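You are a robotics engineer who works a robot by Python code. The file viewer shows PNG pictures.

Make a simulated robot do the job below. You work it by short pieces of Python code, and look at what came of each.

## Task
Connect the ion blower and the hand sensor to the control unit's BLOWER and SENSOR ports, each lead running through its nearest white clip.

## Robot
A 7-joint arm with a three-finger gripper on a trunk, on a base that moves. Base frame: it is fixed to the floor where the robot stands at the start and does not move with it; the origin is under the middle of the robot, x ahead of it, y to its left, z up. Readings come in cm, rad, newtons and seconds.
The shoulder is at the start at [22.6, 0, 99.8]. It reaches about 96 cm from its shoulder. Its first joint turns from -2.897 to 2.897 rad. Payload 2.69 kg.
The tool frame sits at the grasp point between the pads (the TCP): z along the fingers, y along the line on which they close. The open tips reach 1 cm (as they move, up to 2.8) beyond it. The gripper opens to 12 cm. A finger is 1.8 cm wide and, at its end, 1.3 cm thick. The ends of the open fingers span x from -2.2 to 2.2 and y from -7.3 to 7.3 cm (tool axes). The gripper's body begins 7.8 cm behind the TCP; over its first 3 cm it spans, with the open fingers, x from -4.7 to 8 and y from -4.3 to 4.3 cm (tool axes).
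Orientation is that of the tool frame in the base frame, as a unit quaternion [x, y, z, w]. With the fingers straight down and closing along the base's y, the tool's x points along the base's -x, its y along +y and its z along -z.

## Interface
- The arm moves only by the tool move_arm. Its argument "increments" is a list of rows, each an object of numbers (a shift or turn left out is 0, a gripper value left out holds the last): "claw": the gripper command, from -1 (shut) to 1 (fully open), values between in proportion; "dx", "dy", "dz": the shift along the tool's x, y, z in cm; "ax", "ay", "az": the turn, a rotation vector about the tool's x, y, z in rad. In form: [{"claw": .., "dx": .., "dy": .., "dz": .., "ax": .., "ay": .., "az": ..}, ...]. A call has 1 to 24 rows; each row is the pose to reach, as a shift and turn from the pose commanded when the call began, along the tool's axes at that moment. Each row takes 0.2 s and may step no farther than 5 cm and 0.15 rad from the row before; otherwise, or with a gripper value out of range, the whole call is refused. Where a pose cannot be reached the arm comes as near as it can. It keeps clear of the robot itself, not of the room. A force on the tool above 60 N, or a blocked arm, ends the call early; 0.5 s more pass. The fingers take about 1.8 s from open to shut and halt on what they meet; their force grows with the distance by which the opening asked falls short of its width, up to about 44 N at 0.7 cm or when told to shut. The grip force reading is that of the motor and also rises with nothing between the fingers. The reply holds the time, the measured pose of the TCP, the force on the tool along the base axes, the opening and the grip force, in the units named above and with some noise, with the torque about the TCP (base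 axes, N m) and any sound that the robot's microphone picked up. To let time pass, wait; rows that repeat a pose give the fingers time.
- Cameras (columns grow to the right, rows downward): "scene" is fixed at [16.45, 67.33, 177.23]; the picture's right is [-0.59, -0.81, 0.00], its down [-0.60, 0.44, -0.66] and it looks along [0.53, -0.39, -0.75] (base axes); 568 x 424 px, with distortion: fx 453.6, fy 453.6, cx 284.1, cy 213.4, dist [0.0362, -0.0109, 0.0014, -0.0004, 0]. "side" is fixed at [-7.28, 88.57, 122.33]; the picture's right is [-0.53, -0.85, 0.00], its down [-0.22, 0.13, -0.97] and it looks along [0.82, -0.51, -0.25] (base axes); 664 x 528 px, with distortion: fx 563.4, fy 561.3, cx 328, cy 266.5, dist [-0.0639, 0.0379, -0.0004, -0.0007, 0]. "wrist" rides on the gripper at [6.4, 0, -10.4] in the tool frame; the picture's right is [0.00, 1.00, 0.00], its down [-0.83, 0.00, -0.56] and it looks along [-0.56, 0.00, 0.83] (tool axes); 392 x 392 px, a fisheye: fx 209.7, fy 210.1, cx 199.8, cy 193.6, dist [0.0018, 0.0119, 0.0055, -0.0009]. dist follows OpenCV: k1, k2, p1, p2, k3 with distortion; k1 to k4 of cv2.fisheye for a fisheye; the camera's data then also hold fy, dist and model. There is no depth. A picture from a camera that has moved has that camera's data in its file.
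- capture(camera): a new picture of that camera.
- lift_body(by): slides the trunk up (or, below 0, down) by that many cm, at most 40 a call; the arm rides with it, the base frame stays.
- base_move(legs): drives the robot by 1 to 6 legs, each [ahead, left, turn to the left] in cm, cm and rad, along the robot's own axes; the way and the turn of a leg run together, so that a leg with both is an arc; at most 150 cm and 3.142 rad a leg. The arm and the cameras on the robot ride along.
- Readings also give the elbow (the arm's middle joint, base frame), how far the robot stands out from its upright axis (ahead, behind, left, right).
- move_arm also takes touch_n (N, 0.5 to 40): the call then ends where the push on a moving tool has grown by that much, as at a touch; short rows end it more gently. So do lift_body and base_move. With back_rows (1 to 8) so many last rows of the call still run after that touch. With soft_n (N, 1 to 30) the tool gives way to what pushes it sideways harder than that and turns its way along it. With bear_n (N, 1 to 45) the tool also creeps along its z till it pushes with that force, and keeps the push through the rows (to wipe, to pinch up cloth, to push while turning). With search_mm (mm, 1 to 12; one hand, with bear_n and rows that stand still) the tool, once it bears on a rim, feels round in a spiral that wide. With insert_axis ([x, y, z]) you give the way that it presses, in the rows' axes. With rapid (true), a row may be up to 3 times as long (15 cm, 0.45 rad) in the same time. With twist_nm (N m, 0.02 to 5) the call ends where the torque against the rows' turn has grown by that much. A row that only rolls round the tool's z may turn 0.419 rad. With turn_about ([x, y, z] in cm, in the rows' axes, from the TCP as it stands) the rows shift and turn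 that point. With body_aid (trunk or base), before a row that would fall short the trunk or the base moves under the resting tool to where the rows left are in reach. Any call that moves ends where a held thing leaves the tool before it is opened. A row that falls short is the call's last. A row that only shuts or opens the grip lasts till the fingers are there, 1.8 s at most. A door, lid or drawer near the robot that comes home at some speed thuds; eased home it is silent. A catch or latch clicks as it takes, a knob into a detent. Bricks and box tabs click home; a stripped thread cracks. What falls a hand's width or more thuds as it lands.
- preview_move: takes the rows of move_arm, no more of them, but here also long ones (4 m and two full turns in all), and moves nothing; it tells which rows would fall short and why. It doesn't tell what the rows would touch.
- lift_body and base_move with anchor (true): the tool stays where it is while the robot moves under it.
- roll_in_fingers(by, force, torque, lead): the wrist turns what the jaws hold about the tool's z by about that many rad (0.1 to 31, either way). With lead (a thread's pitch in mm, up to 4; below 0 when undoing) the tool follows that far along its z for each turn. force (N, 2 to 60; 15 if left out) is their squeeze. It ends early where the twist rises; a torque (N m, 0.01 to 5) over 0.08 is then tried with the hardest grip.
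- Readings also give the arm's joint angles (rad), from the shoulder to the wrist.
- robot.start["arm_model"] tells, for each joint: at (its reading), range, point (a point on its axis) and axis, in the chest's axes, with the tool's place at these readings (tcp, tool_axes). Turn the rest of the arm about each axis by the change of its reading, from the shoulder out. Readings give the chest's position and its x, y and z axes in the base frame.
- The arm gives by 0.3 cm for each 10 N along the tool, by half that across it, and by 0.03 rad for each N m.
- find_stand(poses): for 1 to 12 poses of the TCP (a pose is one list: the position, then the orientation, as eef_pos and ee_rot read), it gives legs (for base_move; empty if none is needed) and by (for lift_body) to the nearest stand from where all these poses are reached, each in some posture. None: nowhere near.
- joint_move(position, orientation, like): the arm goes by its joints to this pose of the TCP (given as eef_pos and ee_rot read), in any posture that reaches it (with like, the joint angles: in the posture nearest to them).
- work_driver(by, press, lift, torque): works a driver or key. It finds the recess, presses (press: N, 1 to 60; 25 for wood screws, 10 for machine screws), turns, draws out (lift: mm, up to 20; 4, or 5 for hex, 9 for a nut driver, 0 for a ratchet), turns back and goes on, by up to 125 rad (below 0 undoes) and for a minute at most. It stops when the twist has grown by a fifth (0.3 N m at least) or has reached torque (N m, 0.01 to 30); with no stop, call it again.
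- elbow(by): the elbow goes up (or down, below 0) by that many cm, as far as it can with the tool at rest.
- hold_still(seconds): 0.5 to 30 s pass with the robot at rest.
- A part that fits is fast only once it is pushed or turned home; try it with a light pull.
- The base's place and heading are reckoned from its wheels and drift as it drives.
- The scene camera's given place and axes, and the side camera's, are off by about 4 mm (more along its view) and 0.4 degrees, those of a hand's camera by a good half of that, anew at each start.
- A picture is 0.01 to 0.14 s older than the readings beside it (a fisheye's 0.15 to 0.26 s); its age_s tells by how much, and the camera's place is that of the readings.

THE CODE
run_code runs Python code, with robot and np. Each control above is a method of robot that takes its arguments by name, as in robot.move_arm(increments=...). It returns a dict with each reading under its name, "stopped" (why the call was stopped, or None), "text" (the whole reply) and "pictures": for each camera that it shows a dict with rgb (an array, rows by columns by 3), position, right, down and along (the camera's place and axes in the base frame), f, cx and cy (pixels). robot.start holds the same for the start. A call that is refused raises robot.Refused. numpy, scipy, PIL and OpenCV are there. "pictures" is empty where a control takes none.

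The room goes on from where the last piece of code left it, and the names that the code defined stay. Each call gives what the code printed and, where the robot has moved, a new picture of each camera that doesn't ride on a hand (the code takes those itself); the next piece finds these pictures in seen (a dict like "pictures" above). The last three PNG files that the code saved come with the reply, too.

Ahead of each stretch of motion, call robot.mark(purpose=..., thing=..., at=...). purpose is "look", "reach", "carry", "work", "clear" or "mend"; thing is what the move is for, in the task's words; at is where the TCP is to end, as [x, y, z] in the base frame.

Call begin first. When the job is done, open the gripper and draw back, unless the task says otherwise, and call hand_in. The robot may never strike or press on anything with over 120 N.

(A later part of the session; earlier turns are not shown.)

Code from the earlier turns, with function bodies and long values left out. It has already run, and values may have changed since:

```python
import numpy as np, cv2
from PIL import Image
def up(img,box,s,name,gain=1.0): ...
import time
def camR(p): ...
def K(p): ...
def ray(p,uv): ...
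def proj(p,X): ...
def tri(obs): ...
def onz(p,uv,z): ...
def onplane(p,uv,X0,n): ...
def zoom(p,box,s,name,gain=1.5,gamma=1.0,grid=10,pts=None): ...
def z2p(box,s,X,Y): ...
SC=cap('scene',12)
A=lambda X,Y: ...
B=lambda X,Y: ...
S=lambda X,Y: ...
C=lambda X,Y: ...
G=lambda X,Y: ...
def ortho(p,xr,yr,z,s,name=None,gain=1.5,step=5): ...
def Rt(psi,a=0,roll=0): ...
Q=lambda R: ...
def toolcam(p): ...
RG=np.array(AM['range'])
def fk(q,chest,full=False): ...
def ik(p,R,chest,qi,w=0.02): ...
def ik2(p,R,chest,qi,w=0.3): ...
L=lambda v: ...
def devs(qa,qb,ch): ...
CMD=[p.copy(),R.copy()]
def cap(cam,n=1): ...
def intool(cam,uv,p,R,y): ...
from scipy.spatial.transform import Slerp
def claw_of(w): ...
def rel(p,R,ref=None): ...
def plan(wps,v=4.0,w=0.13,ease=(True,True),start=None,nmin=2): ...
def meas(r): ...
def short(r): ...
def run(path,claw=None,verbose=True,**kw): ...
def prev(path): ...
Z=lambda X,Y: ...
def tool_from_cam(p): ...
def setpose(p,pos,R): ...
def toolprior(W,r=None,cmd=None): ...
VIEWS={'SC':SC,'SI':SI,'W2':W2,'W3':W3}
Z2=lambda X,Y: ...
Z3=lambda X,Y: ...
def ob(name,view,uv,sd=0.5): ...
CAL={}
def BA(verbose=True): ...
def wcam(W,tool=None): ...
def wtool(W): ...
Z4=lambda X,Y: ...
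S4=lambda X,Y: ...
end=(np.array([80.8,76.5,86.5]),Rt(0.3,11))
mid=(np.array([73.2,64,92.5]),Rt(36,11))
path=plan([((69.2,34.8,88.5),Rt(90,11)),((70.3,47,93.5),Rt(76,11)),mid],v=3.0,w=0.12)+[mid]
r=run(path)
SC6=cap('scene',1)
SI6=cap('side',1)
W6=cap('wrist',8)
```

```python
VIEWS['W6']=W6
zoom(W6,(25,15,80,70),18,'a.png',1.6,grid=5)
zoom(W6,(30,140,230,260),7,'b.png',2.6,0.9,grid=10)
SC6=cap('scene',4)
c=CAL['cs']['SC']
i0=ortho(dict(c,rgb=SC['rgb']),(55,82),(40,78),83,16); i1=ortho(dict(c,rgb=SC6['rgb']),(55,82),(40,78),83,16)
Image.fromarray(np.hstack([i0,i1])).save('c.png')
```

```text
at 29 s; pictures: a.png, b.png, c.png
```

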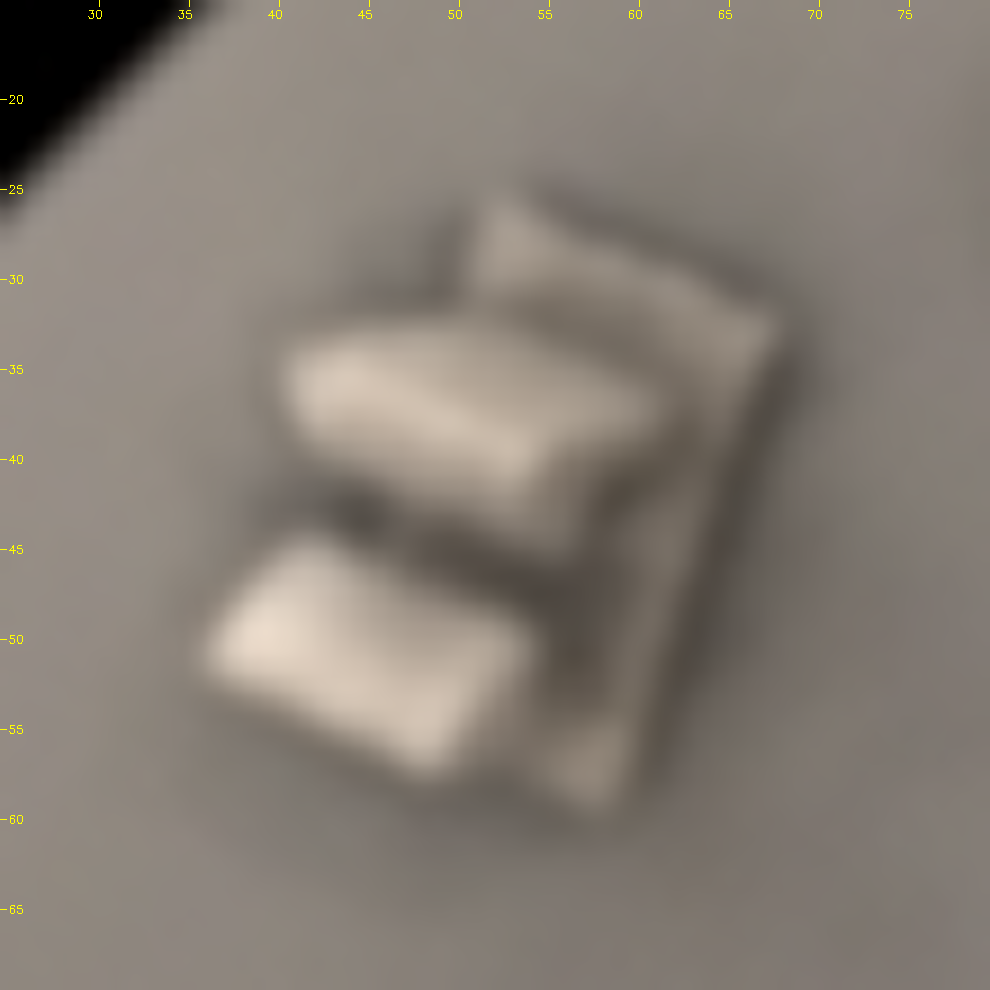

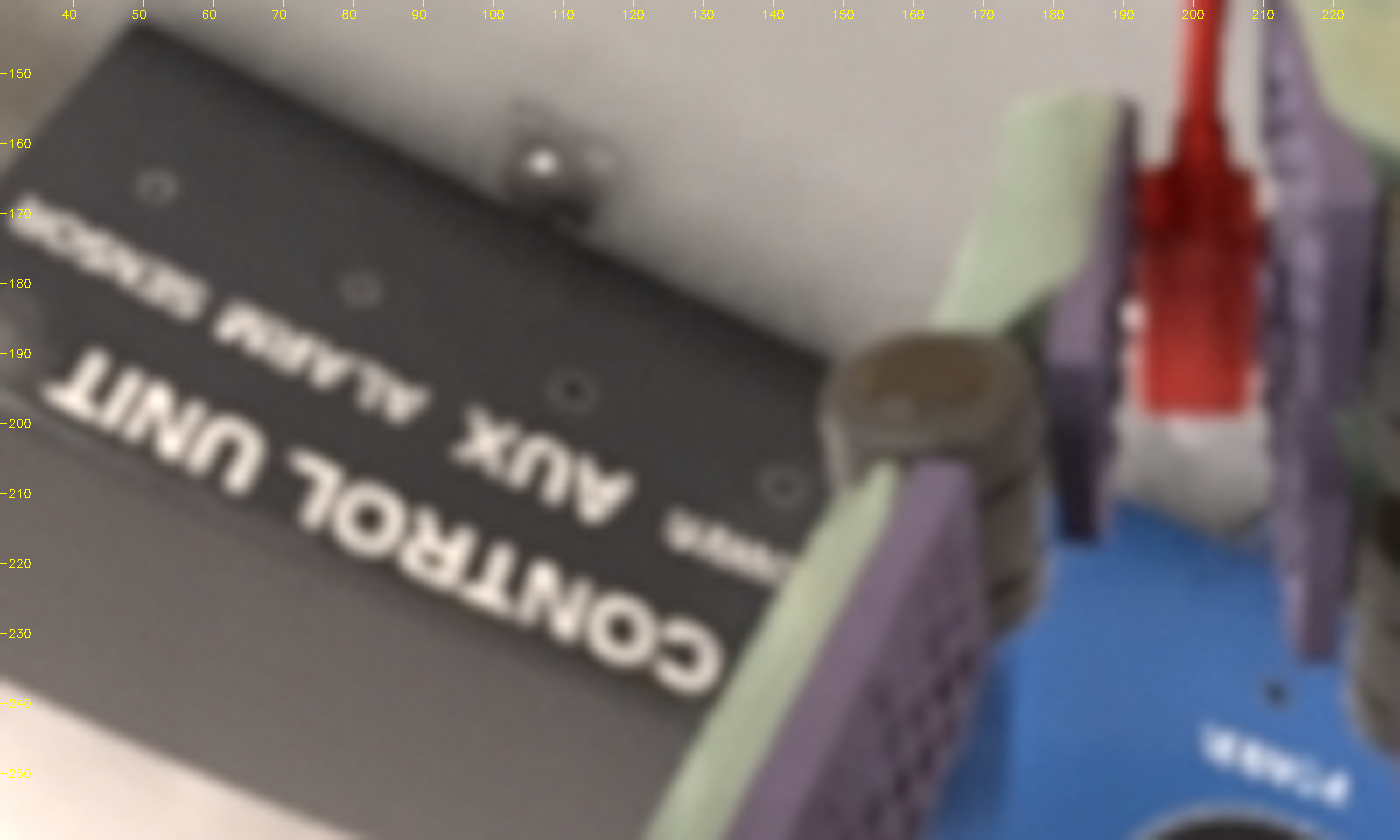

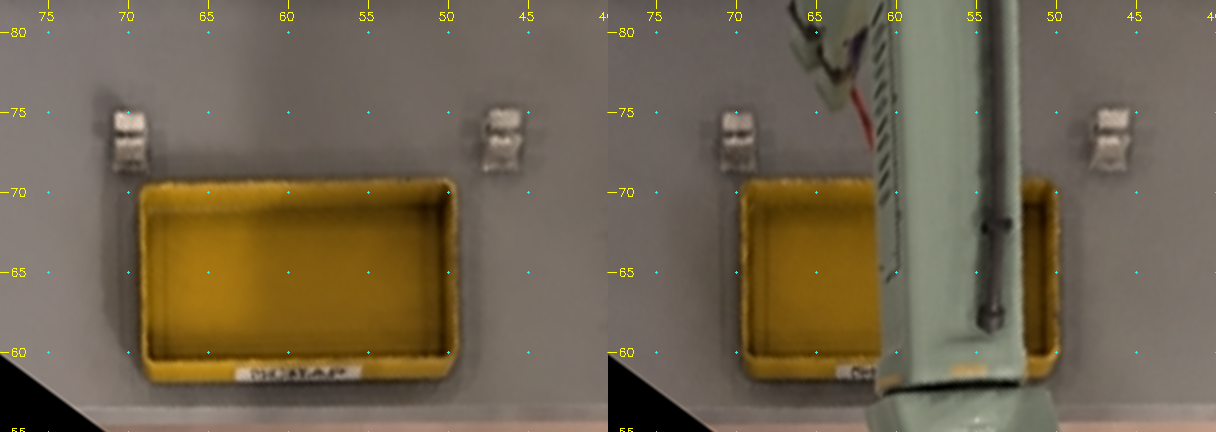

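```python
CH=np.array([32.02,20.07,99.7]); qn=np.array(r['joint angles'])
print(fk(qn,CH)[0],r['eef_pos'])
def marg(q): return np.min(np.minimum(q-RG[:,0],RG[:,1]-q))
for P_ in [(54,60,133),(54,72,131),(66,50,133),(78,36,130)]:
    print(P_)
    for psi in (0,30,60,90,120):
        for a in (30,50,70,90):
            q,e=ik2(np.array(P_,float),Rt(psi,a),CH,np.array([-1.5,2.0,0.6,1.5,-2.2,-1.7,-0.5]),w=0.6)
            if e<0.15:
                pts=fk(q,CH,True)[2]; rad=np.hypot(*(pts[[3,5],:2]-[19.3,20]).T)
                print('   ',psi,a,q,'m',round(marg(q),2),'elbow',pts[3].round(),'wrist',pts[5].round(),'rad',rad.round())
```

```text
[73.35 63.52 92.34] [73.19, 63.94, 92.55]
(54, 60, 133)
    0 50 [-2.17  1.95  0.51  1.22 -2.22 -1.86  0.29] m 0.15 elbow [ 25.  48. 116.] wrist [ 36.  60. 148.] rad [28. 43.]
    0 70 [-2.13  1.68  0.33  1.46 -2.12 -1.65  0.18] m 0.36 elbow [ 24.  51. 107.] wrist [ 32.  60. 141.] rad [31. 42.]
    0 90 [-1.98  1.41  0.13  1.68 -1.97 -1.47  0.09] m 0.54 elbow [28. 53. 98.] wrist [ 30.  60. 133.] rad [35. 42.]
    30 50 [-2.27  1.95  0.45  1.5  -1.93 -1.76 -0.19] m 0.21 elbow [ 23.  46. 116.] wrist [ 38.  51. 148.] rad [26. 36.]
    30 70 [-2.23  1.7   0.31  1.77 -1.74 -1.56 -0.28] m 0.44 elbow [ 21.  49. 108.] wrist [ 35.  49. 141.] rad [29. 33.]
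    30 90 [-2.09  1.43  0.18  2.01 -1.49 -1.41 -0.31] m 0.55 elbow [25. 52. 98.] wrist [ 34.  48. 133.] rad [32. 32.]
    60 50 [-2.3   2.06  0.48  1.64 -1.68 -1.83 -0.67] m 0.1 elbow [ 23.  44. 119.] wrist [ 45.  44. 148.] rad [24. 35.]
    60 70 [-2.31  1.86  0.39  1.95 -1.42 -1.67 -0.75] m 0.3 elbow [ 20.  46. 113.] wrist [ 43.  41. 141.] rad [26. 32.]
    60 90 [-2.23  1.63  0.36  2.21 -1.07 -1.55 -0.78] m 0.35 elbow [ 21.  49. 105.] wrist [ 42.  40. 133.] rad [29. 30.]
    90 70 [-2.3   2.13  0.57  1.94 -1.23 -1.93 -1.15] m 0.04 elbow [ 24.  43. 121.] wrist [ 54.  38. 141.] rad [23. 39.]
    90 90 [-2.3   2.    0.61  2.2  -0.86 -1.87 -1.18] m 0.13 elbow [ 23.  45. 117.] wrist [ 54.  36. 133.] rad [25. 38.]
(54, 72, 131)
    0 50 [-1.99  2.04  0.69  0.71 -2.08 -1.94  0.66] m 0.07 elbow [ 32.  49. 118.] wrist [ 36.  72. 146.] rad [32. 55.]
    0 70 [-2.04  1.75  0.46  1.04 -2.09 -1.69  0.52] m 0.32 elbow [ 28.  52. 109.] wrist [ 32.  72. 139.] rad [33. 53.]
    0 90 [-1.94  1.47  0.22  1.29 -1.98 -1.51  0.43] m 0.5 elbow [ 30.  54. 100.] wrist [ 30.  72. 131.] rad [36. 53.]
    30 50 [-2.13  1.93  0.58  1.2  -1.78 -1.73  0.08] m 0.23 elbow [ 26.  49. 115.] wrist [ 38.  63. 146.] rad [30. 47.]
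    30 70 [-2.13  1.66  0.41  1.51 -1.64 -1.51 -0.  ] m 0.5 elbow [ 24.  51. 106.] wrist [ 35.  61. 139.] rad [31. 44.]
    30 90 [-1.99  1.37  0.22  1.75 -1.43 -1.35 -0.01] m 0.66 elbow [28. 53. 96.] wrist [ 34.  60. 131.] rad [34. 43.]
    60 30 [-1.98  2.16  0.77  1.   -1.58 -2.01 -0.29] m 0.0 elbow [ 33.  47. 122.] wrist [ 48.  62. 151.] rad [30. 51.]
    60 50 [-2.15  1.97  0.62  1.43 -1.48 -1.76 -0.45] m 0.19 elbow [ 26.  48. 116.] wrist [ 45.  56. 146.] rad [29. 45.]
    60 70 [-2.18  1.74  0.52  1.76 -1.22 -1.57 -0.53] m 0.43 elbow [ 23.  50. 109.] wrist [ 43.  53. 139.] rad [30. 40.]
    60 90 [-2.06  1.45  0.41  2.01 -0.86 -1.44 -0.49] m 0.55 elbow [26. 53. 99.] wrist [ 42.  52. 131.] rad [33. 39.]
    90 50 [-2.08  2.1   0.77  1.44 -1.25 -1.93 -0.88] m 0.06 elbow [ 30.  47. 120.] wrist [ 54.  54. 146.] rad [29. 49.]
    90 70 [-2.15  1.96  0.73  1.78 -0.95 -1.81 -0.97] m 0.2 elbow [ 26.  48. 116.] wrist [ 54.  50. 139.] rad [29. 46.]
    90 90 [-2.12  1.75  0.74  2.03 -0.52 -1.73 -0.95] m 0.28 elbow [ 26.  51. 109.] wrist [ 54.  48. 131.] rad [32. 45.]
(66, 50, 133)
    0 50 [-1.95  1.95  0.44  1.51 -2.1  -1.74 -0.1 ] m 0.21 elbow [ 31.  51. 116.] wrist [ 48.  50. 148.] rad [33. 41.]
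    0 70 [-1.94  1.7   0.32  1.77 -1.95 -1.5  -0.19] m 0.46 elbow [ 30.  53. 108.] wrist [ 44.  50. 141.] rad [35. 39.]
    0 90 [-1.83  1.44  0.21  2.   -1.73 -1.31 -0.25] m 0.56 elbow [34. 55. 98.] wrist [ 42.  50. 133.] rad [38. 38.]
    30 50 [-2.02  2.05  0.43  1.68 -1.85 -1.77 -0.58] m 0.12 elbow [ 30.  48. 119.] wrist [ 50.  41. 148.] rad [30. 38.]
    30 70 [-2.05  1.85  0.35  1.97 -1.62 -1.55 -0.67] m 0.32 elbow [ 28.  51. 113.] wrist [ 47.  39. 141.] rad [32. 33.]
    30 90 [-1.98  1.62  0.32  2.23 -1.29 -1.4  -0.75] m 0.34 elbow [ 29.  53. 105.] wrist [ 46.  38. 133.] rad [35. 32.]
    60 70 [-2.06  2.1   0.45  2.01 -1.39 -1.81 -1.11] m 0.06 elbow [ 30.  47. 121.] wrist [ 55.  31. 141.] rad [29. 37.]
    60 90 [-2.06  1.97  0.48  2.27 -1.03 -1.73 -1.18] m 0.19 elbow [ 28.  49. 117.] wrist [ 54.  30. 133.] rad [30. 36.]
(78, 36, 130)
    0 30 [-1.46  2.16  0.61  1.46 -2.01 -1.95 -0.47] m 0.0 elbow [ 47.  48. 122.] wrist [ 66.  36. 150.] rad [39. 50.]
    0 50 [-1.58  1.99  0.47  1.76 -1.87 -1.69 -0.55] m 0.18 elbow [ 43.  52. 117.] wrist [ 60.  36. 145.] rad [40. 44.]
    0 70 [-1.63  1.79  0.41  2.04 -1.65 -1.45 -0.64] m 0.38 elbow [ 41.  55. 111.] wrist [ 56.  36. 138.] rad [41. 40.]
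    0 90 [-1.61  1.56  0.41  2.28 -1.33 -1.24 -0.74] m 0.28 elbow [ 42.  56. 103.] wrist [ 54.  36. 130.] rad [43. 39.]
    30 50 [-1.55  2.16  0.54  1.8  -1.67 -1.88 -1.03] m 0.01 elbow [ 45.  48. 122.] wrist [ 62.  27. 145.] rad [38. 44.]
    30 70 [-1.62  2.04  0.49  2.09 -1.4  -1.73 -1.12] m 0.12 elbow [ 42.  51. 119.] wrist [ 59.  25. 138.] rad [38. 40.]
    30 90 [-1.63  1.92  0.52  2.35 -1.02 -1.64 -1.22] m 0.22 elbow [ 42.  53. 115.] wrist [ 58.  24. 130.] rad [40. 39.]
at 29 s; pictures: none, as the robot has not moved
```

```python
wps=[((64,63,100),Rt(30,14)),((56,66,110),Rt(18,25)),((55,74,121),Rt(5,40)),((55.5,75,129),Rt(0,50)),((65,65,132.5),Rt(0,55)),((76,42,132.5),Rt(5,58)),((78,34,130),Rt(10,58))]
q=qn.copy()
for p_,R_ in wps:
    q,e=ik2(np.array(p_,float),R_,CH,q,w=0.5); pts=fk(q,CH,True)[2]; print(p_,q,round(e,2),pts[3].round(),pts[5].round())
path=plan(wps,v=3); print(len(path)); prev(path)
print('leg top',tri([(CAL['cs']['SC'],(405,352)),(CAL['cs']['SI'],(565,310))]))
fr=[cap('side',1) for i in range(8)]
zoom(np.min([f['rgb'] for f in fr],0),(140,300,340,528),4,'a.png',1.6)
```

```text
(64, 63, 100) [-2.12  1.81  1.14  1.84 -1.85 -1.68 -0.33] 0.0 [ 27.  51. 110.] [ 59.  60. 123.]
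(56, 66, 110) [-2.29  1.81  0.93  1.67 -1.98 -1.73  0.1 ] 0.0 [ 21.  48. 110.] [ 47.  63. 131.]
(55, 74, 121) [-2.1   1.9   0.84  1.06 -2.05 -1.81  0.57] 0.0 [ 27.  50. 114.] [ 40.  73. 139.]
(55.5, 75, 129) [-1.91  2.03  0.73  0.61 -2.02 -1.92  0.75] 0.0 [ 34.  50. 118.] [ 37.  75. 144.]
(65, 65, 132.5) [-1.9   1.92  0.55  1.13 -2.01 -1.74  0.3 ] 0.0 [ 33.  52. 115.] [ 46.  65. 146.]
(76, 42, 132.5) [-1.7   1.93  0.43  1.75 -1.8  -1.62 -0.49] 0.0 [ 39.  53. 115.] [ 56.  40. 145.]
(78, 34, 130) [-1.58  1.99  0.44  1.92 -1.7  -1.66 -0.81] 0.0 [ 43.  52. 117.] [ 58.  31. 142.]
34
would fall short: row 6, 7, 12, 13 (row 6: the arm would meet the robot's body; short by 0.7 cm and 0.017 rad; another posture of the arm reaches the last pose; with body_aid the robot looks for a place from which the rows are in reach)
leg top (array([32.84, 28.97, 99.73]), [array([-2.7, -0.6]), array([4.2, 0. ])])
at 32 s; pictures: scene, side, a.png
```

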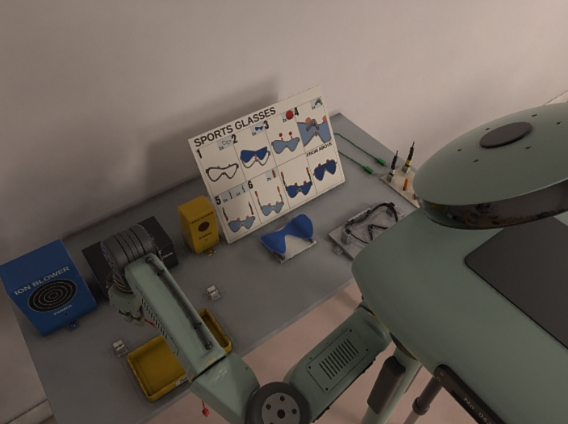

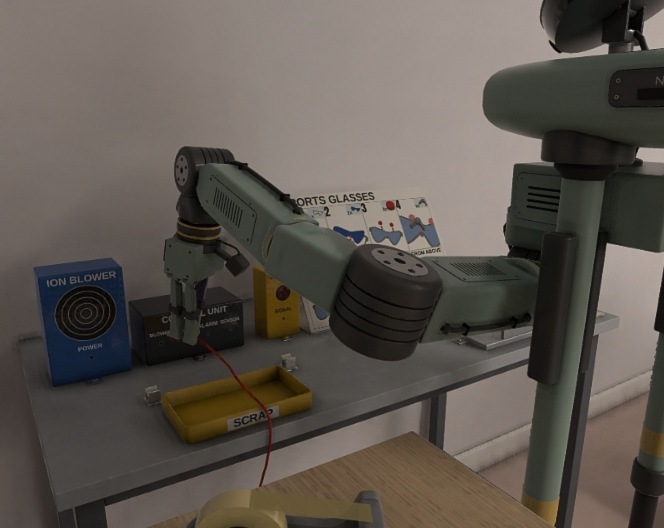

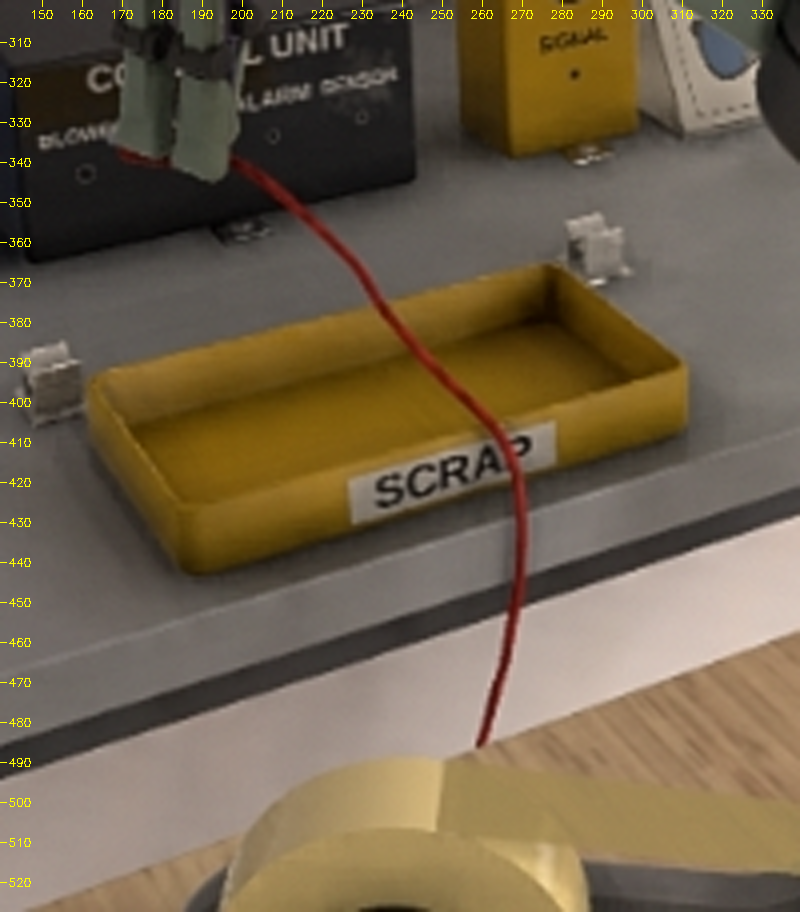

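```python
fs=[];fc=[]
for i in range(5):
    fs.append(cap('side',1)); fc.append(cap('scene',1)); time.sleep(0.2)
Image.fromarray(np.vstack([np.hstack([cv2.resize(np.clip(f['rgb'][330:500,200:300]*1.6,0,255).astype(np.uint8),None,fx=2.4,fy=2.4) for f in fs]),np.hstack([cv2.resize(np.clip(f['rgb'][364:424,170:230]*1.6,0,255).astype(np.uint8),None,fx=4,fy=4) for f in fc])])).save('a.png')
for wps in [[((66,66,101),Rt(32,13)),((59,73,111),Rt(25,20)),((56,78,121),Rt(20,32)),((56,77,129),Rt(15,48)),((65,65,132.5),Rt(10,55)),((76,42,132.5),Rt(10,58)),((78,34,130),Rt(10,58))],
            [((66,66,101),Rt(36,13)),((59,73,111),Rt(45,18)),((56,78,121),Rt(45,28)),((56,77,129),Rt(40,40)),((65,65,132.5),Rt(25,50)),((76,42,132.5),Rt(10,55)),((78,34,130),Rt(10,55))]]:
    q=qn.copy()
    for p_,R_ in wps:
        q,e=ik2(np.array(p_,float),R_,CH,q,w=0.5); pts=fk(q,CH,True)[2]; print(p_,q,round(e,2),pts[3].round(),pts[5].round())
    path=plan(wps,v=3); print(len(path)); prev(path)
```

```text
(66, 66, 101) [-2.03  1.84  1.18  1.69 -1.83 -1.7  -0.31] 0.0 [ 30.  52. 111.] [ 62.  63. 124.]
(59, 73, 111) [-2.09  1.91  1.05  1.35 -1.88 -1.78  0.11] 0.0 [ 28.  51. 113.] [ 52.  70. 133.]
(56, 78, 121) [-1.98  1.98  0.91  0.91 -1.85 -1.84  0.43] 0.0 [ 32.  51. 116.] [ 44.  74. 141.]
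(56, 77, 129) [-1.95  1.99  0.68  0.79 -1.84 -1.81  0.5 ] 0.0 [ 32.  50. 117.] [ 39.  72. 145.]
(65, 65, 132.5) [-1.94  1.9   0.53  1.26 -1.89 -1.69  0.12] 0.0 [ 32.  52. 114.] [ 46.  62. 146.]
(76, 42, 132.5) [-1.7   1.96  0.43  1.77 -1.75 -1.64 -0.57] 0.0 [ 39.  52. 116.] [ 56.  39. 145.]
(78, 34, 130) [-1.58  1.99  0.44  1.92 -1.7  -1.66 -0.81] 0.0 [ 43.  52. 117.] [ 58.  31. 142.]
34
every row is in reach
(66, 66, 101) [-2.03  1.85  1.18  1.69 -1.82 -1.7  -0.38] 0.0 [ 30.  52. 111.] [ 62.  63. 124.]
(59, 73, 111) [-2.08  1.94  1.07  1.4  -1.81 -1.8  -0.25] 0.0 [ 29.  50. 114.] [ 54.  68. 133.]
(56, 78, 121) [-2.    2.    0.92  1.06 -1.68 -1.84 -0.03] 0.0 [ 31.  50. 117.] [ 48.  70. 142.]
(56, 77, 129) [-1.97  2.03  0.71  0.98 -1.61 -1.82  0.06] 0.0 [ 32.  50. 118.] [ 44.  67. 147.]
(65, 65, 132.5) [-1.95  1.97  0.56  1.33 -1.75 -1.72 -0.12] 0.0 [ 32.  51. 116.] [ 49.  57. 148.]
(76, 42, 132.5) [-1.69  1.98  0.45  1.73 -1.78 -1.67 -0.55] 0.0 [ 40.  52. 117.] [ 57.  39. 146.]
(78, 34, 130) [-1.57  2.02  0.45  1.88 -1.74 -1.69 -0.79] 0.0 [ 44.  51. 118.] [ 59.  31. 143.]
34
every row is in reach
at 32 s; pictures: scene, side, a.png
```

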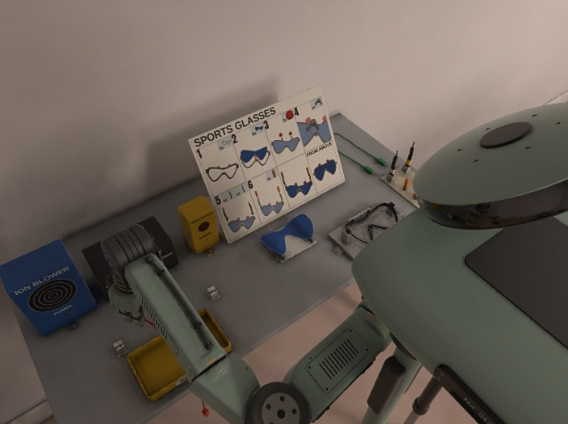

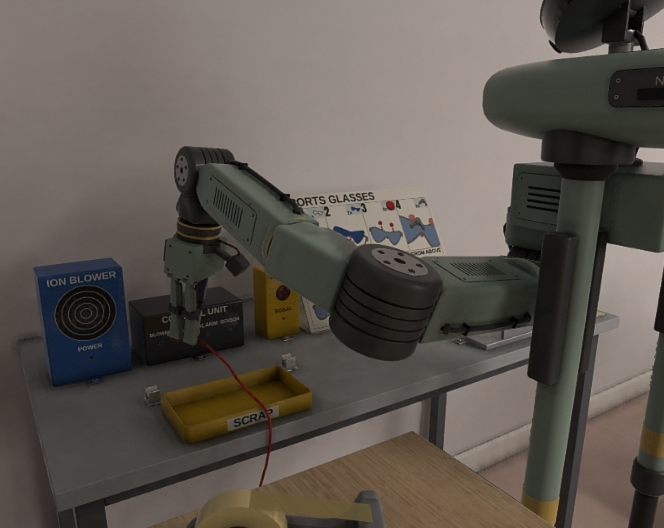

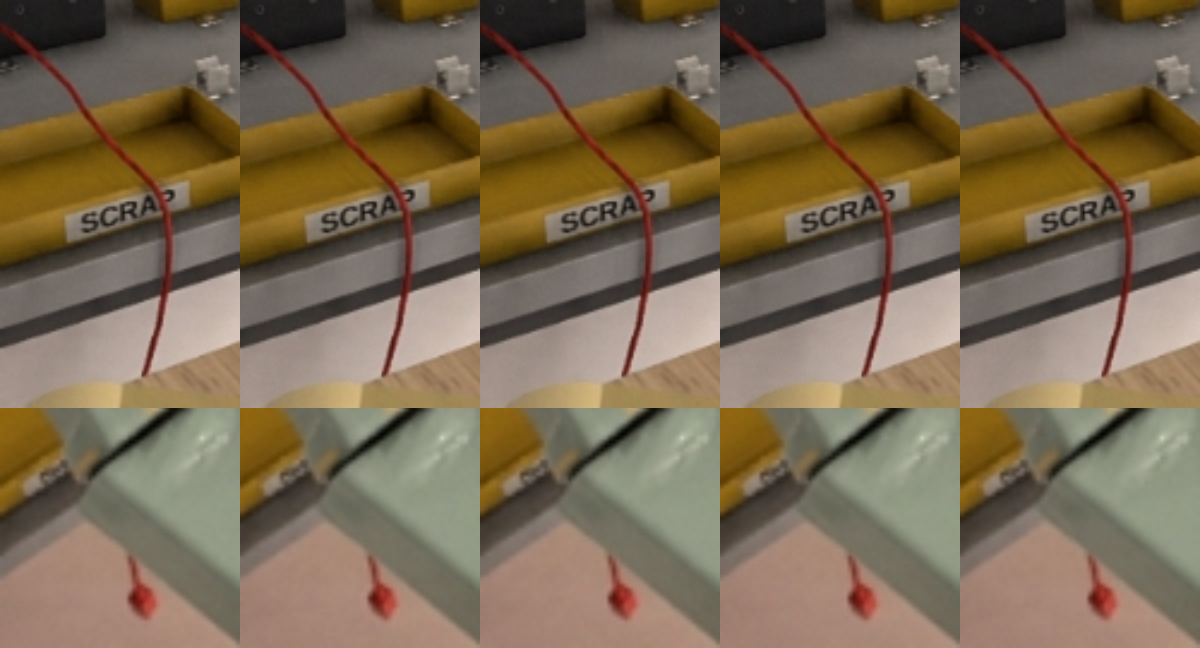

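```python
robot.mark(purpose="mend",thing="red lead's free plug, hanging over the table edge",at=[56,77,130])
wps=[((65,65.5,100.5),Rt(40,13)),((58,72,111),Rt(48,18)),((55.5,77,121),Rt(45,28)),((55.5,77,130),Rt(40,42))]
path=plan(wps,v=2.2); print(len(path)); 
t=robot.preview_move(increments=[rel(*a) for a in path[:24]])['text']; print(t)
if t.startswith('every'):
    r=run(path)
    SI7=cap('side',1);SC7=cap('scene',1)
    zoom(SI7,(60,30,360,528),2.4,'a.png',1.5,grid=20)
```

```text
23
every row is in reach
t 37.6 pos [55.54, 77.03, 130.27] F [-0.4, 1.2, -0.1] T [-0.01, 0.01, -0.01] w 1.3 gf 43.6 q [-1.831, 1.941, 0.442, 0.988, -1.297, -1.969, 0.077] stopped: None
   > joints allow a turn about the tool's z of: [0.0, -2.967]
   err to last row [0.04 0.03 0.27] [0.09 0.11 0.15]
at 38 s; pictures: scene, side, a.png
```

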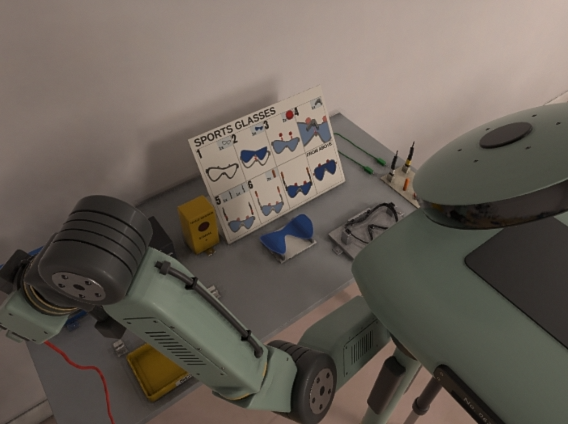

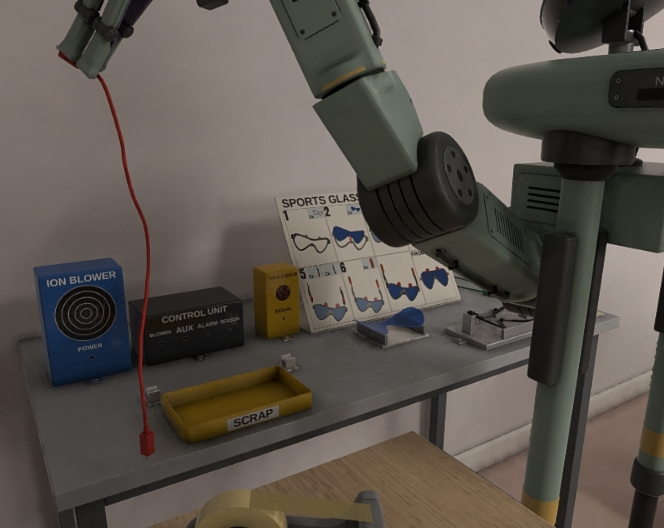

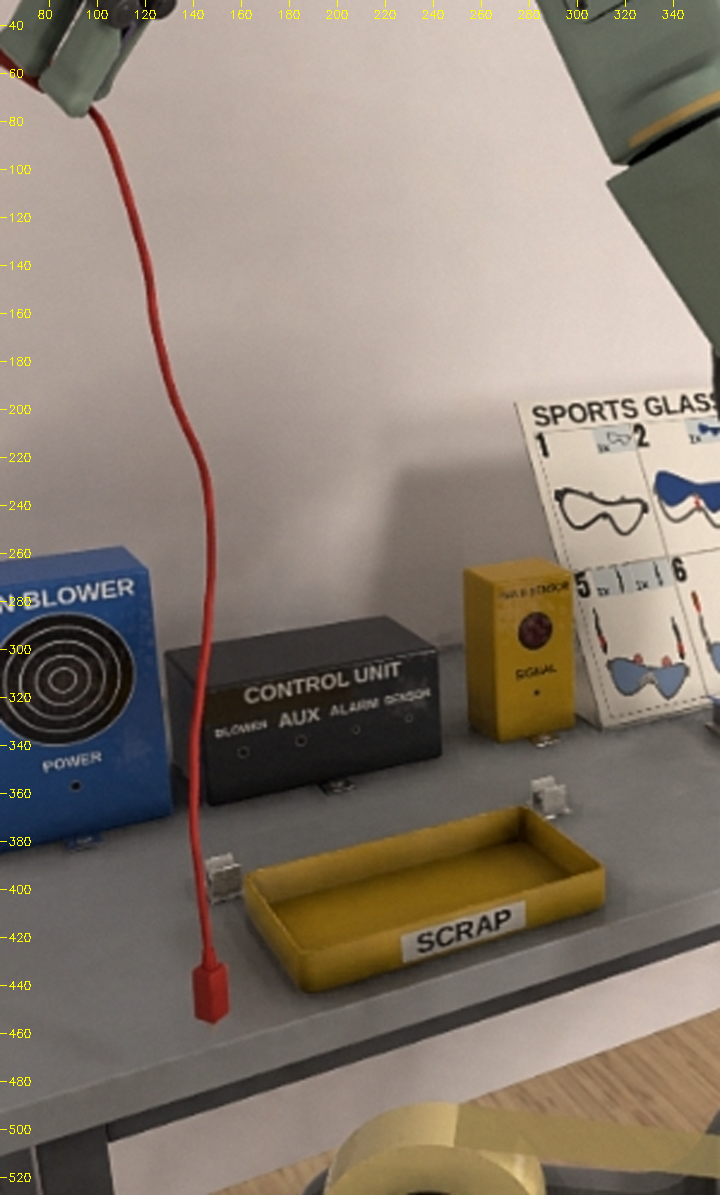

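```python
import shutil,os
print(shutil.which('gcc'),shutil.which('cc'),os.cpu_count())
try:
    import numba; print('numba',numba.__version__)
except Exception as ex: print(ex)
time.sleep(2.5)
SI7=cap('side',1);SC7=cap('scene',1);W7=cap('wrist',1);toolprior(W7,r,CMD)
zoom(SI7,(40,30,220,480),2.6,'a.png',1.5,grid=20)
zoom(SC7,(0,300,160,424),7,'b.png',1.6,grid=10)
zoom(W7,(0,0,392,392),2.5,'c.png',1.3,grid=20)
```

```text
None None 2
No module named 'numba'
at 38 s; pictures: a.png, b.png, c.png
```

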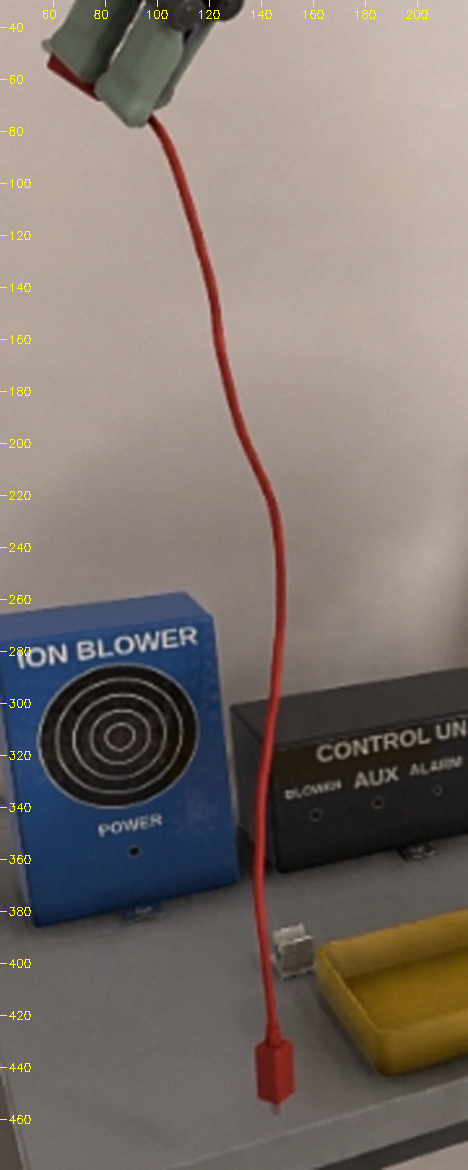

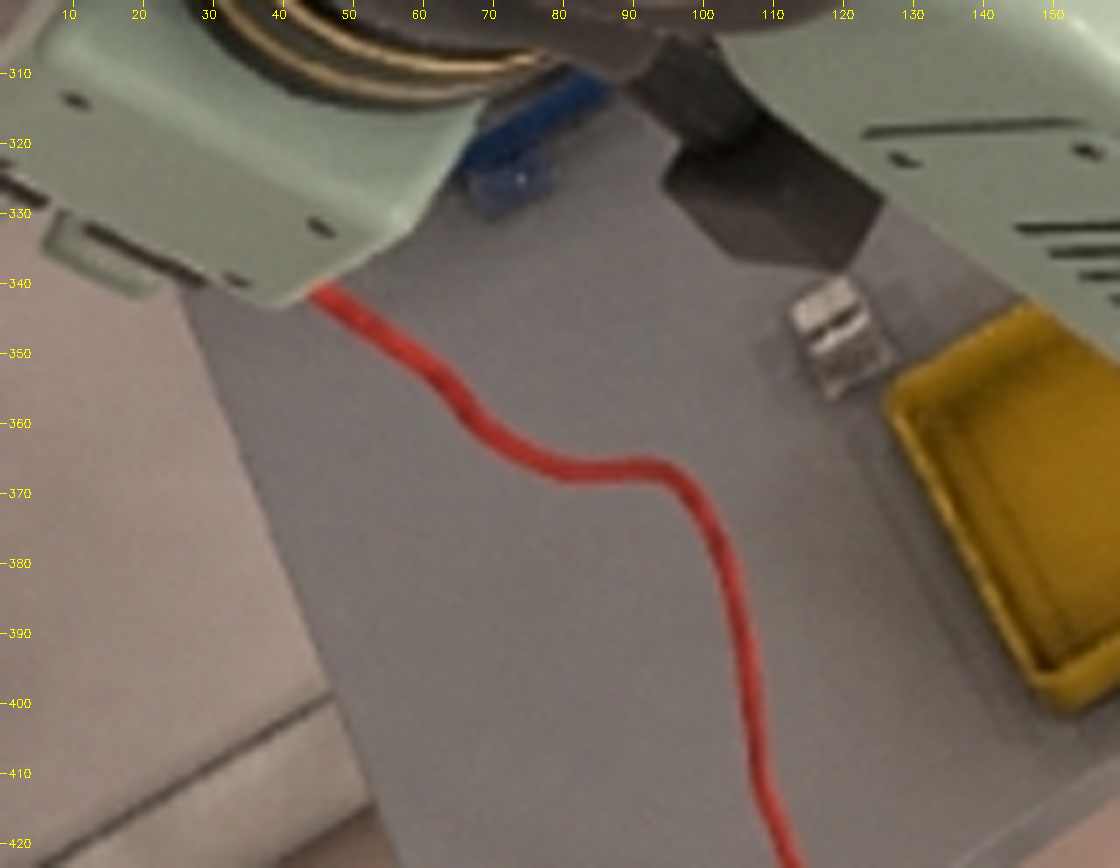

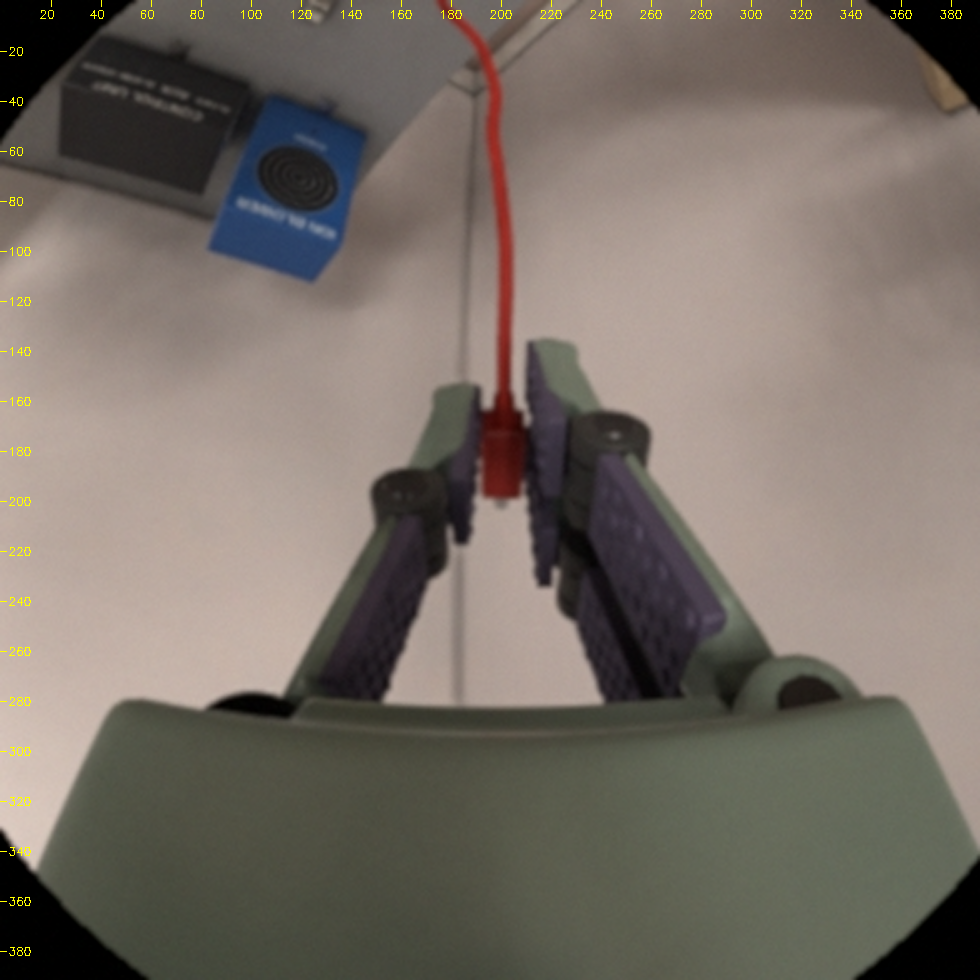

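```python
def redness(p):
    im=p['rgb']; return (im[...,0]-0.5*(im[...,1]+im[...,2]))/(im.sum(-1)+30)-0.6*np.abs(im[...,1]-im[...,2])/(im.sum(-1)+30)
cSI=CAL['cs']['SI'];cSC=CAL['cs']['SC']
rs=redness(SI7); tr=[]
for v in range(80,452,6):
    row=rs[v,90:165]; w=np.clip(row-0.15,0,None); 
    if w.sum()>0: tr.append((90+(w*np.arange(len(w))).sum()/w.sum(),v))
rc=cv2.GaussianBlur(redness(SC7).astype(np.float32),(0,0),0.8)
from scipy.ndimage import map_coordinates
pts=[]
for uv in tr:
    d=ray(cSI,uv); ts=np.arange(50,85,0.05); Xr=cSI['position']+np.outer(ts,d); u=proj(cSC,Xr)
    val=map_coordinates(rc,[u[:,1],u[:,0]],order=1,cval=0); i=val.argmax()
    if val[i]>0.18: pts.append(Xr[i]); print(np.round(uv,1),Xr[i],round(val[i],2))
print('plug',[onplane(cSI,uv,(55,0,0),(1,0,0)) for uv in [(145,428),(146,457)]],[onplane(cSI,uv,(0,75.5,0),(0,1,0)) for uv in [(145,428),(146,457)]])
print(CMD[0]+CMD[1]@np.array([-0.1,0,2.7]))
```

```text
[112.3 110. ] [ 54.89  75.9  123.37] 0.3
[114. 116.] [ 54.83  75.79 122.77] 0.34
[115.8 122. ] [ 54.8   75.67 122.17] 0.32
[117.4 128. ] [ 54.73  75.58 121.57] 0.32
[119.2 134. ] [ 54.69  75.46 120.96] 0.33
[120.8 140. ] [ 54.75  75.34 120.35] 0.33
[121.9 146. ] [ 54.72  75.29 119.74] 0.33
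[122.8 152. ] [ 54.73  75.25 119.13] 0.33
[123.3 158. ] [ 54.69  75.25 118.51] 0.32
[124.1 164. ] [ 54.69  75.22 117.89] 0.32
[125.6 170. ] [ 54.48  75.17 117.28] 0.31
[126.9 176. ] [ 54.56  75.07 116.65] 0.32
[128.4 182. ] [ 54.62  74.96 116.01] 0.31
[130. 188.] [ 54.73  74.83 115.35] 0.29
[131.9 194. ] [ 54.77  74.68 114.7 ] 0.29
[134.1 200. ] [ 54.8   74.49 114.04] 0.29
[136.8 206. ] [ 54.95  74.22 113.35] 0.28
[139.6 212. ] [ 55.14  73.94 112.65] 0.28
[142. 218.] [ 55.33  73.69 111.94] 0.27
[144.1 224. ] [ 55.56  73.46 111.21] 0.28
[145.5 230. ] [ 55.66  73.34 110.51] 0.27
[146.3 236. ] [ 55.77  73.28 109.81] 0.28
[147. 242.] [ 55.88  73.24 109.1 ] 0.3
[147.2 248. ] [ 56.08  73.22 108.37] 0.29
[147.5 254. ] [ 56.04  73.25 107.69] 0.26
[147.6 260. ] [ 55.9   73.33 107.03] 0.26
[147.5 266. ] [ 56.04  73.36 106.3 ] 0.27
[147. 272.] [ 56.09  73.47 105.6 ] 0.27
[146.4 278. ] [ 56.32  73.53 104.85] 0.27
[146. 284.] [ 56.36  73.63 104.14] 0.27
[145.6 290. ] [ 56.76  73.65 103.32] 0.26
[145.2 296. ] [ 55.8   73.97 102.91] 0.26
[144.5 302. ] [ 54.65  74.37 102.59] 0.27
[143.4 308. ] [ 55.1   74.44 101.76] 0.27
[142.5 314. ] [ 55.53  74.51 100.92] 0.27
[142.2 320. ] [56.9  74.31 99.72] 0.28
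[141.3 326. ] [55.56 74.76 99.5 ] 0.28
[140.6 332. ] [56.24 74.76 98.54] 0.28
[139.9 338. ] [57.17 74.71 97.46] 0.27
[139.6 344. ] [54.31 75.41 97.87] 0.26
[139.7 350. ] [54.25 75.47 97.18] 0.26
[139.3 356. ] [54.44 75.55 96.39] 0.27
[139.6 362. ] [54.14 75.63 95.79] 0.26
[138.9 368. ] [54.54 75.7  94.9 ] 0.25
[139. 374.] [54.1  75.85 94.37] 0.26
[139.3 380. ] [54.4  75.81 93.48] 0.22
plug [array([55.  , 75.61, 86.89]), array([55.  , 75.85, 83.  ])] [array([55.53, 75.5 , 86.58]), array([56.73, 75.5 , 81.89])]
[ 56.94  78.21 128.06]
at 38 s; pictures: none, as the robot has not moved
```

```python
src='''
import numpy as np
from scipy.spatial.transform import Rotation as Rot
from PIL import Image, ImageDraw
BOX=[((57.5,-28,70),(112,86.3,80)),((59.4,50,80),(59.8,69.8,83)),((70.4,50,80),(70.8,69.8,83)),((59.4,50,80),(70.8,50.4,83)),((59.4,69.4,80),(70.8,69.8,83)),
 ((73.9,69,80),(75.5,71,82)),((73.9,45.2,80),(75.5,47.2,82)),((87.8,70,80),(96,83,99)),((87.8,48.7,80),(99,67.5,89)),((87.8,36.6,80),(94,43.8,94)),
 ((72.4,12,80),(83,27.5,83.5)),((61.3,-10.5,80),(72.5,10.8,82)),((85.6,-6.4,80),(100,35,84))]
BLO=np.array([b[0] for b in BOX],float);BHI=np.array([b[1] for b in BOX],float)
def sdf(P):
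    c=(BLO+BHI)/2;h=(BHI-BLO)/2
    d=P[:,None]-c; q=np.abs(d)-h; o=np.maximum(q,0); no=np.linalg.norm(o,axis=2); s=no+np.minimum(q.max(2),0)
    i=s.argmin(1); k=np.arange(len(P)); s=s[k,i]; n=o[k,i]*np.sign(d[k,i])/(no[k,i][:,None]+1e-12)
    ins=no[k,i]<1e-9
    if ins.any():
        ax=q[k,i].argmax(1); m=np.zeros_like(n); m[k,ax]=np.sign(d[k,i][k,ax]); n[ins]=m[ins]
    return s,n
def skew(v):
    S=np.zeros(v.shape[:-1]+(3,3));S[...,0,1]=-v[...,2];S[...,0,2]=v[...,1];S[...,1,0]=v[...,2];S[...,1,2]=-v[...,0];S[...,2,0]=-v[...,1];S[...,2,1]=v[...,0];return S
class Rod:
    # units: cm, N, s. local x runs along the lead from the held plug, z is the plug's top. side=+1: held plug is the right one
    def __init__(s,side=1,Lc=42.6,Wp=0.07,Wc=0.09,lam=2.5,gj=0.75,mu=0.7,set_=1.0,N=21):
        s.N=N;s.l=l=Lc/N;s.mu=mu
        EI=(Wp+Wc/2)*lam**2; s.K=np.array([gj,1,1])*EI/l*np.ones((N+1,1)); s.K[[0,N]]*=2
        arc=np.arange(N+1)*l; cum=lambda a:np.clip((a-(Lc/2-5.2))/10.4,0,1)*np.pi
        s.th0=np.zeros((N+1,3)); s.th0[:,2]=-side*set_*(cum(arc+l/2)-cum(arc-l/2))
        s.q=Rot.from_rotvec(s.th0*0).as_matrix()
        loc=[];seg=[];w=[];rad=[]
        for i in range(N):
            for f in (0.17,0.5,0.83): loc.append((f*l,0,0));seg.append(i);w.append(Wc/N/3);rad.append(0.3)
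        for x in (0.1,2.7):
            for y in (-.55,.55):
                for z in (-.5,.5): loc.append((x,y,z));seg.append(N);w.append(Wp/8.5);rad.append(0.1)
        loc.append((3.5,0,0));seg.append(N);w.append(Wp/17);rad.append(0.25)
        s.loc=np.array(loc);s.seg=np.array(seg);s.w=np.array(w);s.rad=np.array(rad);s.mask=(s.seg[:,None]>=np.arange(N+1)[None])
        s.P=None;s.pins=[]
    def fk(s,q):
        R=np.empty((s.N+1,3,3));A=s.R0
        for i in range(s.N+1): A=A@q[i];R[i]=A
        x=np.vstack([s.p0,s.p0+np.cumsum(R[:-1,:,0]*s.l,0)])
        return R,x,x[s.seg]+np.einsum('nij,nj->ni',R[s.seg],s.loc)
    def step(s,p0,R0,dt=0.04,contact=True,it=25):
        s.p0=np.array(p0,float);s.R0=R0
        if s.P is None: s.P=s.fk(s.q)[2];s.V=np.zeros_like(s.P);s.Nf=np.zeros(len(s.P));s.n=np.tile([0,0,1.],(len(s.P),1))
        Ph=s.P+dt*s.V*0.97; m=s.w/981/dt**2; kc=0.6; eps=0.01
        def ev(q,full):
            R,x,P=s.fk(q); th=Rot.from_matrix(q).as_rotvec(); e=th-s.th0
            sd,n=sdf(P); pen=np.maximum(s.rad-sd,0)*contact
            d=P-s.P; dt_=d-s.n*(d*s.n).sum(1)[:,None]; nr=np.sqrt((dt_**2).sum(1)+eps**2)
            E=.5*(s.K*e*e).sum()+(s.w*P[:,2]).sum()+.5*(m*((P-Ph)**2).sum(1)).sum()+.5*kc*(pen**2).sum()+(s.mu*s.Nf*nr).sum()
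            for i,X,k in s.pins: E+=.5*k*((P[i]-X)**2).sum()
            if not full: return E
            f=m[:,None]*(P-Ph)-kc*pen[:,None]*n+(s.mu*s.Nf/nr)[:,None]*dt_; f[:,2]+=s.w
            Hp=m[:,None,None]*np.eye(3)+(kc*(pen>0))[:,None,None]*n[:,:,None]*n[:,None]+(s.mu*s.Nf/nr)[:,None,None]*(np.eye(3)-s.n[:,:,None]*s.n[:,None])
            for i,X,k in s.pins: f[i]+=k*(P[i]-X);Hp[i]+=k*np.eye(3)
            r=(P[:,None]-x[None])*s.mask[:,:,None]
            J=(-skew(r))@R[None]; J=J.transpose(0,2,1,3).reshape(len(P),3,-1)
            Sk=skew(th); Ji=np.eye(3)+.5*Sk+Sk@Sk/12
            g=np.einsum('nij,ni->j',J,f)+np.einsum('nij,ni->nj',Ji,s.K*e).ravel()
            H=J.reshape(-1,J.shape[2]).T@(Hp@J).reshape(-1,J.shape[2])+np.diag(s.K.ravel()*1.3)
            return E,g,H,P,pen,n
        q=s.q
        for k in range(it):
            E,g,H,P,pen,n=ev(q,True); d=-np.linalg.solve(H,g); a=min(1,0.35/np.abs(d).max())
            for _ in range(10):
                qn=q@Rot.from_rotvec(a*d.reshape(-1,3)).as_matrix()
                if ev(qn,False)<E: break
                a*=.4
            q=qn
            if -g@d<2e-7: break
        s.q=q;s.R,s.x,P=s.fk(q); sd,n=sdf(P); s.Nf=0.5*s.Nf+0.5*np.minimum(kc*np.maximum(s.rad-sd,0),0.3)*contact; s.n=n; s.V=(P-s.P)/dt; s.P=P
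    def B(s):
        R=s.R[-1]; return s.x[-1]+1.4*R[:,0],np.degrees(np.arctan2(R[1,0],R[0,0])),np.degrees(np.arcsin(R[2,0])),np.degrees(np.arctan2(R[2,1],R[2,2]))
def draw(shapes,name,sc=9,yr=(5,92)):
    W=int((yr[1]-yr[0])*sc); im=Image.new('RGB',(W,int(45*sc)+int(35*sc)),'white');D=ImageDraw.Draw(im)
    T=lambda p:((yr[1]-p[1])*sc,(95-p[0])*sc); S=lambda p:((yr[1]-p[1])*sc,(45+105-p[2])*sc)
    for lo,hi in BOX:
        D.rectangle([T(hi),T(lo)],outline='gray')
    D.line([S((0,yr[1],80)),S((0,yr[0],80))],fill='gray')
    cols=['red','blue','green','orange','purple','black','cyan','brown']
    for i,x in enumerate(shapes):
        for F in (T,S):
            D.line([F(p) for p in x[:-1]],fill=cols[i%8],width=2);D.line([F(p) for p in x[-2:]],fill=cols[i%8],width=8)
    if name: im.save(name)
    return im
def shape(r): return np.vstack([r.x,r.x[-1]+3.2*r.R[-1][:,0]])
'''
open('rod.py','w').write(src); exec(src)
def plugframe(p,R,a=11):
    a=np.radians(a); fw=R@np.array([-np.cos(a),0,np.sin(a)]); up=R@np.array([-np.sin(a),0,-np.cos(a)])
    return p+fw*0.65-up*2.66,np.stack([-fw,np.cross(up,-fw),up],1)
def hang(p,R,a=11,**kw):
    rd=Rod(**kw); p0,R0=plugframe(p,R,a)
    dn=R0.T@np.array([0,0,-1.]); ang=np.arctan2(-dn[2],dn[0])
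    for i in range(2): rd.q[i]=Rot.from_rotvec([0,ang/2,0]).as_matrix()
    for i in range(40): rd.step(p0,R0,dt=0.1 if i<30 else 0.04,contact=False); rd.V*=0.5
    return rd
t0=time.time(); rd=hang(*CMD); print(time.time()-t0); print(rd.x, rd.B())
```

```text
0.38188719749450684
[[ 56.98  78.24 128.05]
 [ 56.1   77.5  126.38]
 [ 55.73  77.19 124.41]
 [ 55.58  77.05 122.39]
 [ 55.52  76.99 120.36]
 [ 55.52  76.94 118.34]
 [ 55.57  76.86 116.31]
 [ 55.7   76.69 114.29]
 [ 56.01  76.31 112.32]
 [ 56.29  75.97 110.34]
 [ 56.4   75.84 108.32]
 [ 56.39  75.85 106.29]
 [ 56.26  76.   104.27]
 [ 55.94  76.39 102.31]
 [ 55.58  76.83 100.36]
 [ 55.4   77.04  98.35]
 [ 55.31  77.15  96.33]
 [ 55.27  77.2   94.3 ]
 [ 55.25  77.23  92.27]
 [ 55.24  77.24  90.24]
 [ 55.23  77.25  88.22]
 [ 55.23  77.25  86.19]] (array([55.22, 77.25, 84.79]), np.float64(129.68511868305566), np.float64(-89.85561996289177), np.float64(-89.98912670945367))
at 38 s; pictures: none, as the robot has not moved
```

```python
import copy
def simrun(rd,path,start,a=11,sub=5,settle=15,rec=None):
    pp,RR=start
    for k,(p_,R_) in enumerate(path):
        sl=Slerp([0,1],Rot.from_matrix([RR,R_]))
        for j in range(1,sub+1):
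            t=j/sub; rd.step(*plugframe(pp+(np.array(p_)-pp)*t,sl(t).as_matrix(),a))
        pp,RR=np.array(p_,float),R_
        if rec is not None: rec.append(shape(rd))
    for j in range(settle): rd.step(*plugframe(pp,RR,a))
    if rec is not None: rec.append(shape(rd))
    return rd
def fmtB(rd): b=rd.B(); return '%s yaw %.0f pitch %.0f roll %.0f'%(b[0].round(1),b[1],b[2],b[3])
ims=[]
for kw in [dict(lam=2.9),dict(lam=2.9,set_=0.0),dict(lam=2.9,mu=0.3)]:
    st=(np.array([69.13,33.63,83.24]),Rt(90,11))
    rd=Rod(**kw); rd.q=Rot.from_rotvec(Rod().th0).as_matrix()
    for i in range(10): rd.step(*plugframe(*st))
    rec=[shape(rd)]
    path=plan([((69.2,34.8,88.5),Rt(90,11)),((70.3,47,93.5),Rt(76,11)),mid],v=3.0,w=0.12,start=st)
    t0=time.time(); simrun(rd,path,st,rec=rec); print(time.time()-t0,fmtB(rd))
    ims.append(np.array(draw([rec[i] for i in (0,3,5,7,9,11,13,-1)],None,sc=6)))
Image.fromarray(np.hstack(ims)).save('a.png')
```

```text
3.614251136779785 [60.1 35.2 80.6] yaw -162 pitch 0 roll -0
3.3215434551239014 [60.1 35.3 80.6] yaw 165 pitch 0 roll 0
2.488572835922241 [58.  37.1 80.1] yaw -151 pitch -17 roll -1
at 38 s; pictures: a.png
```

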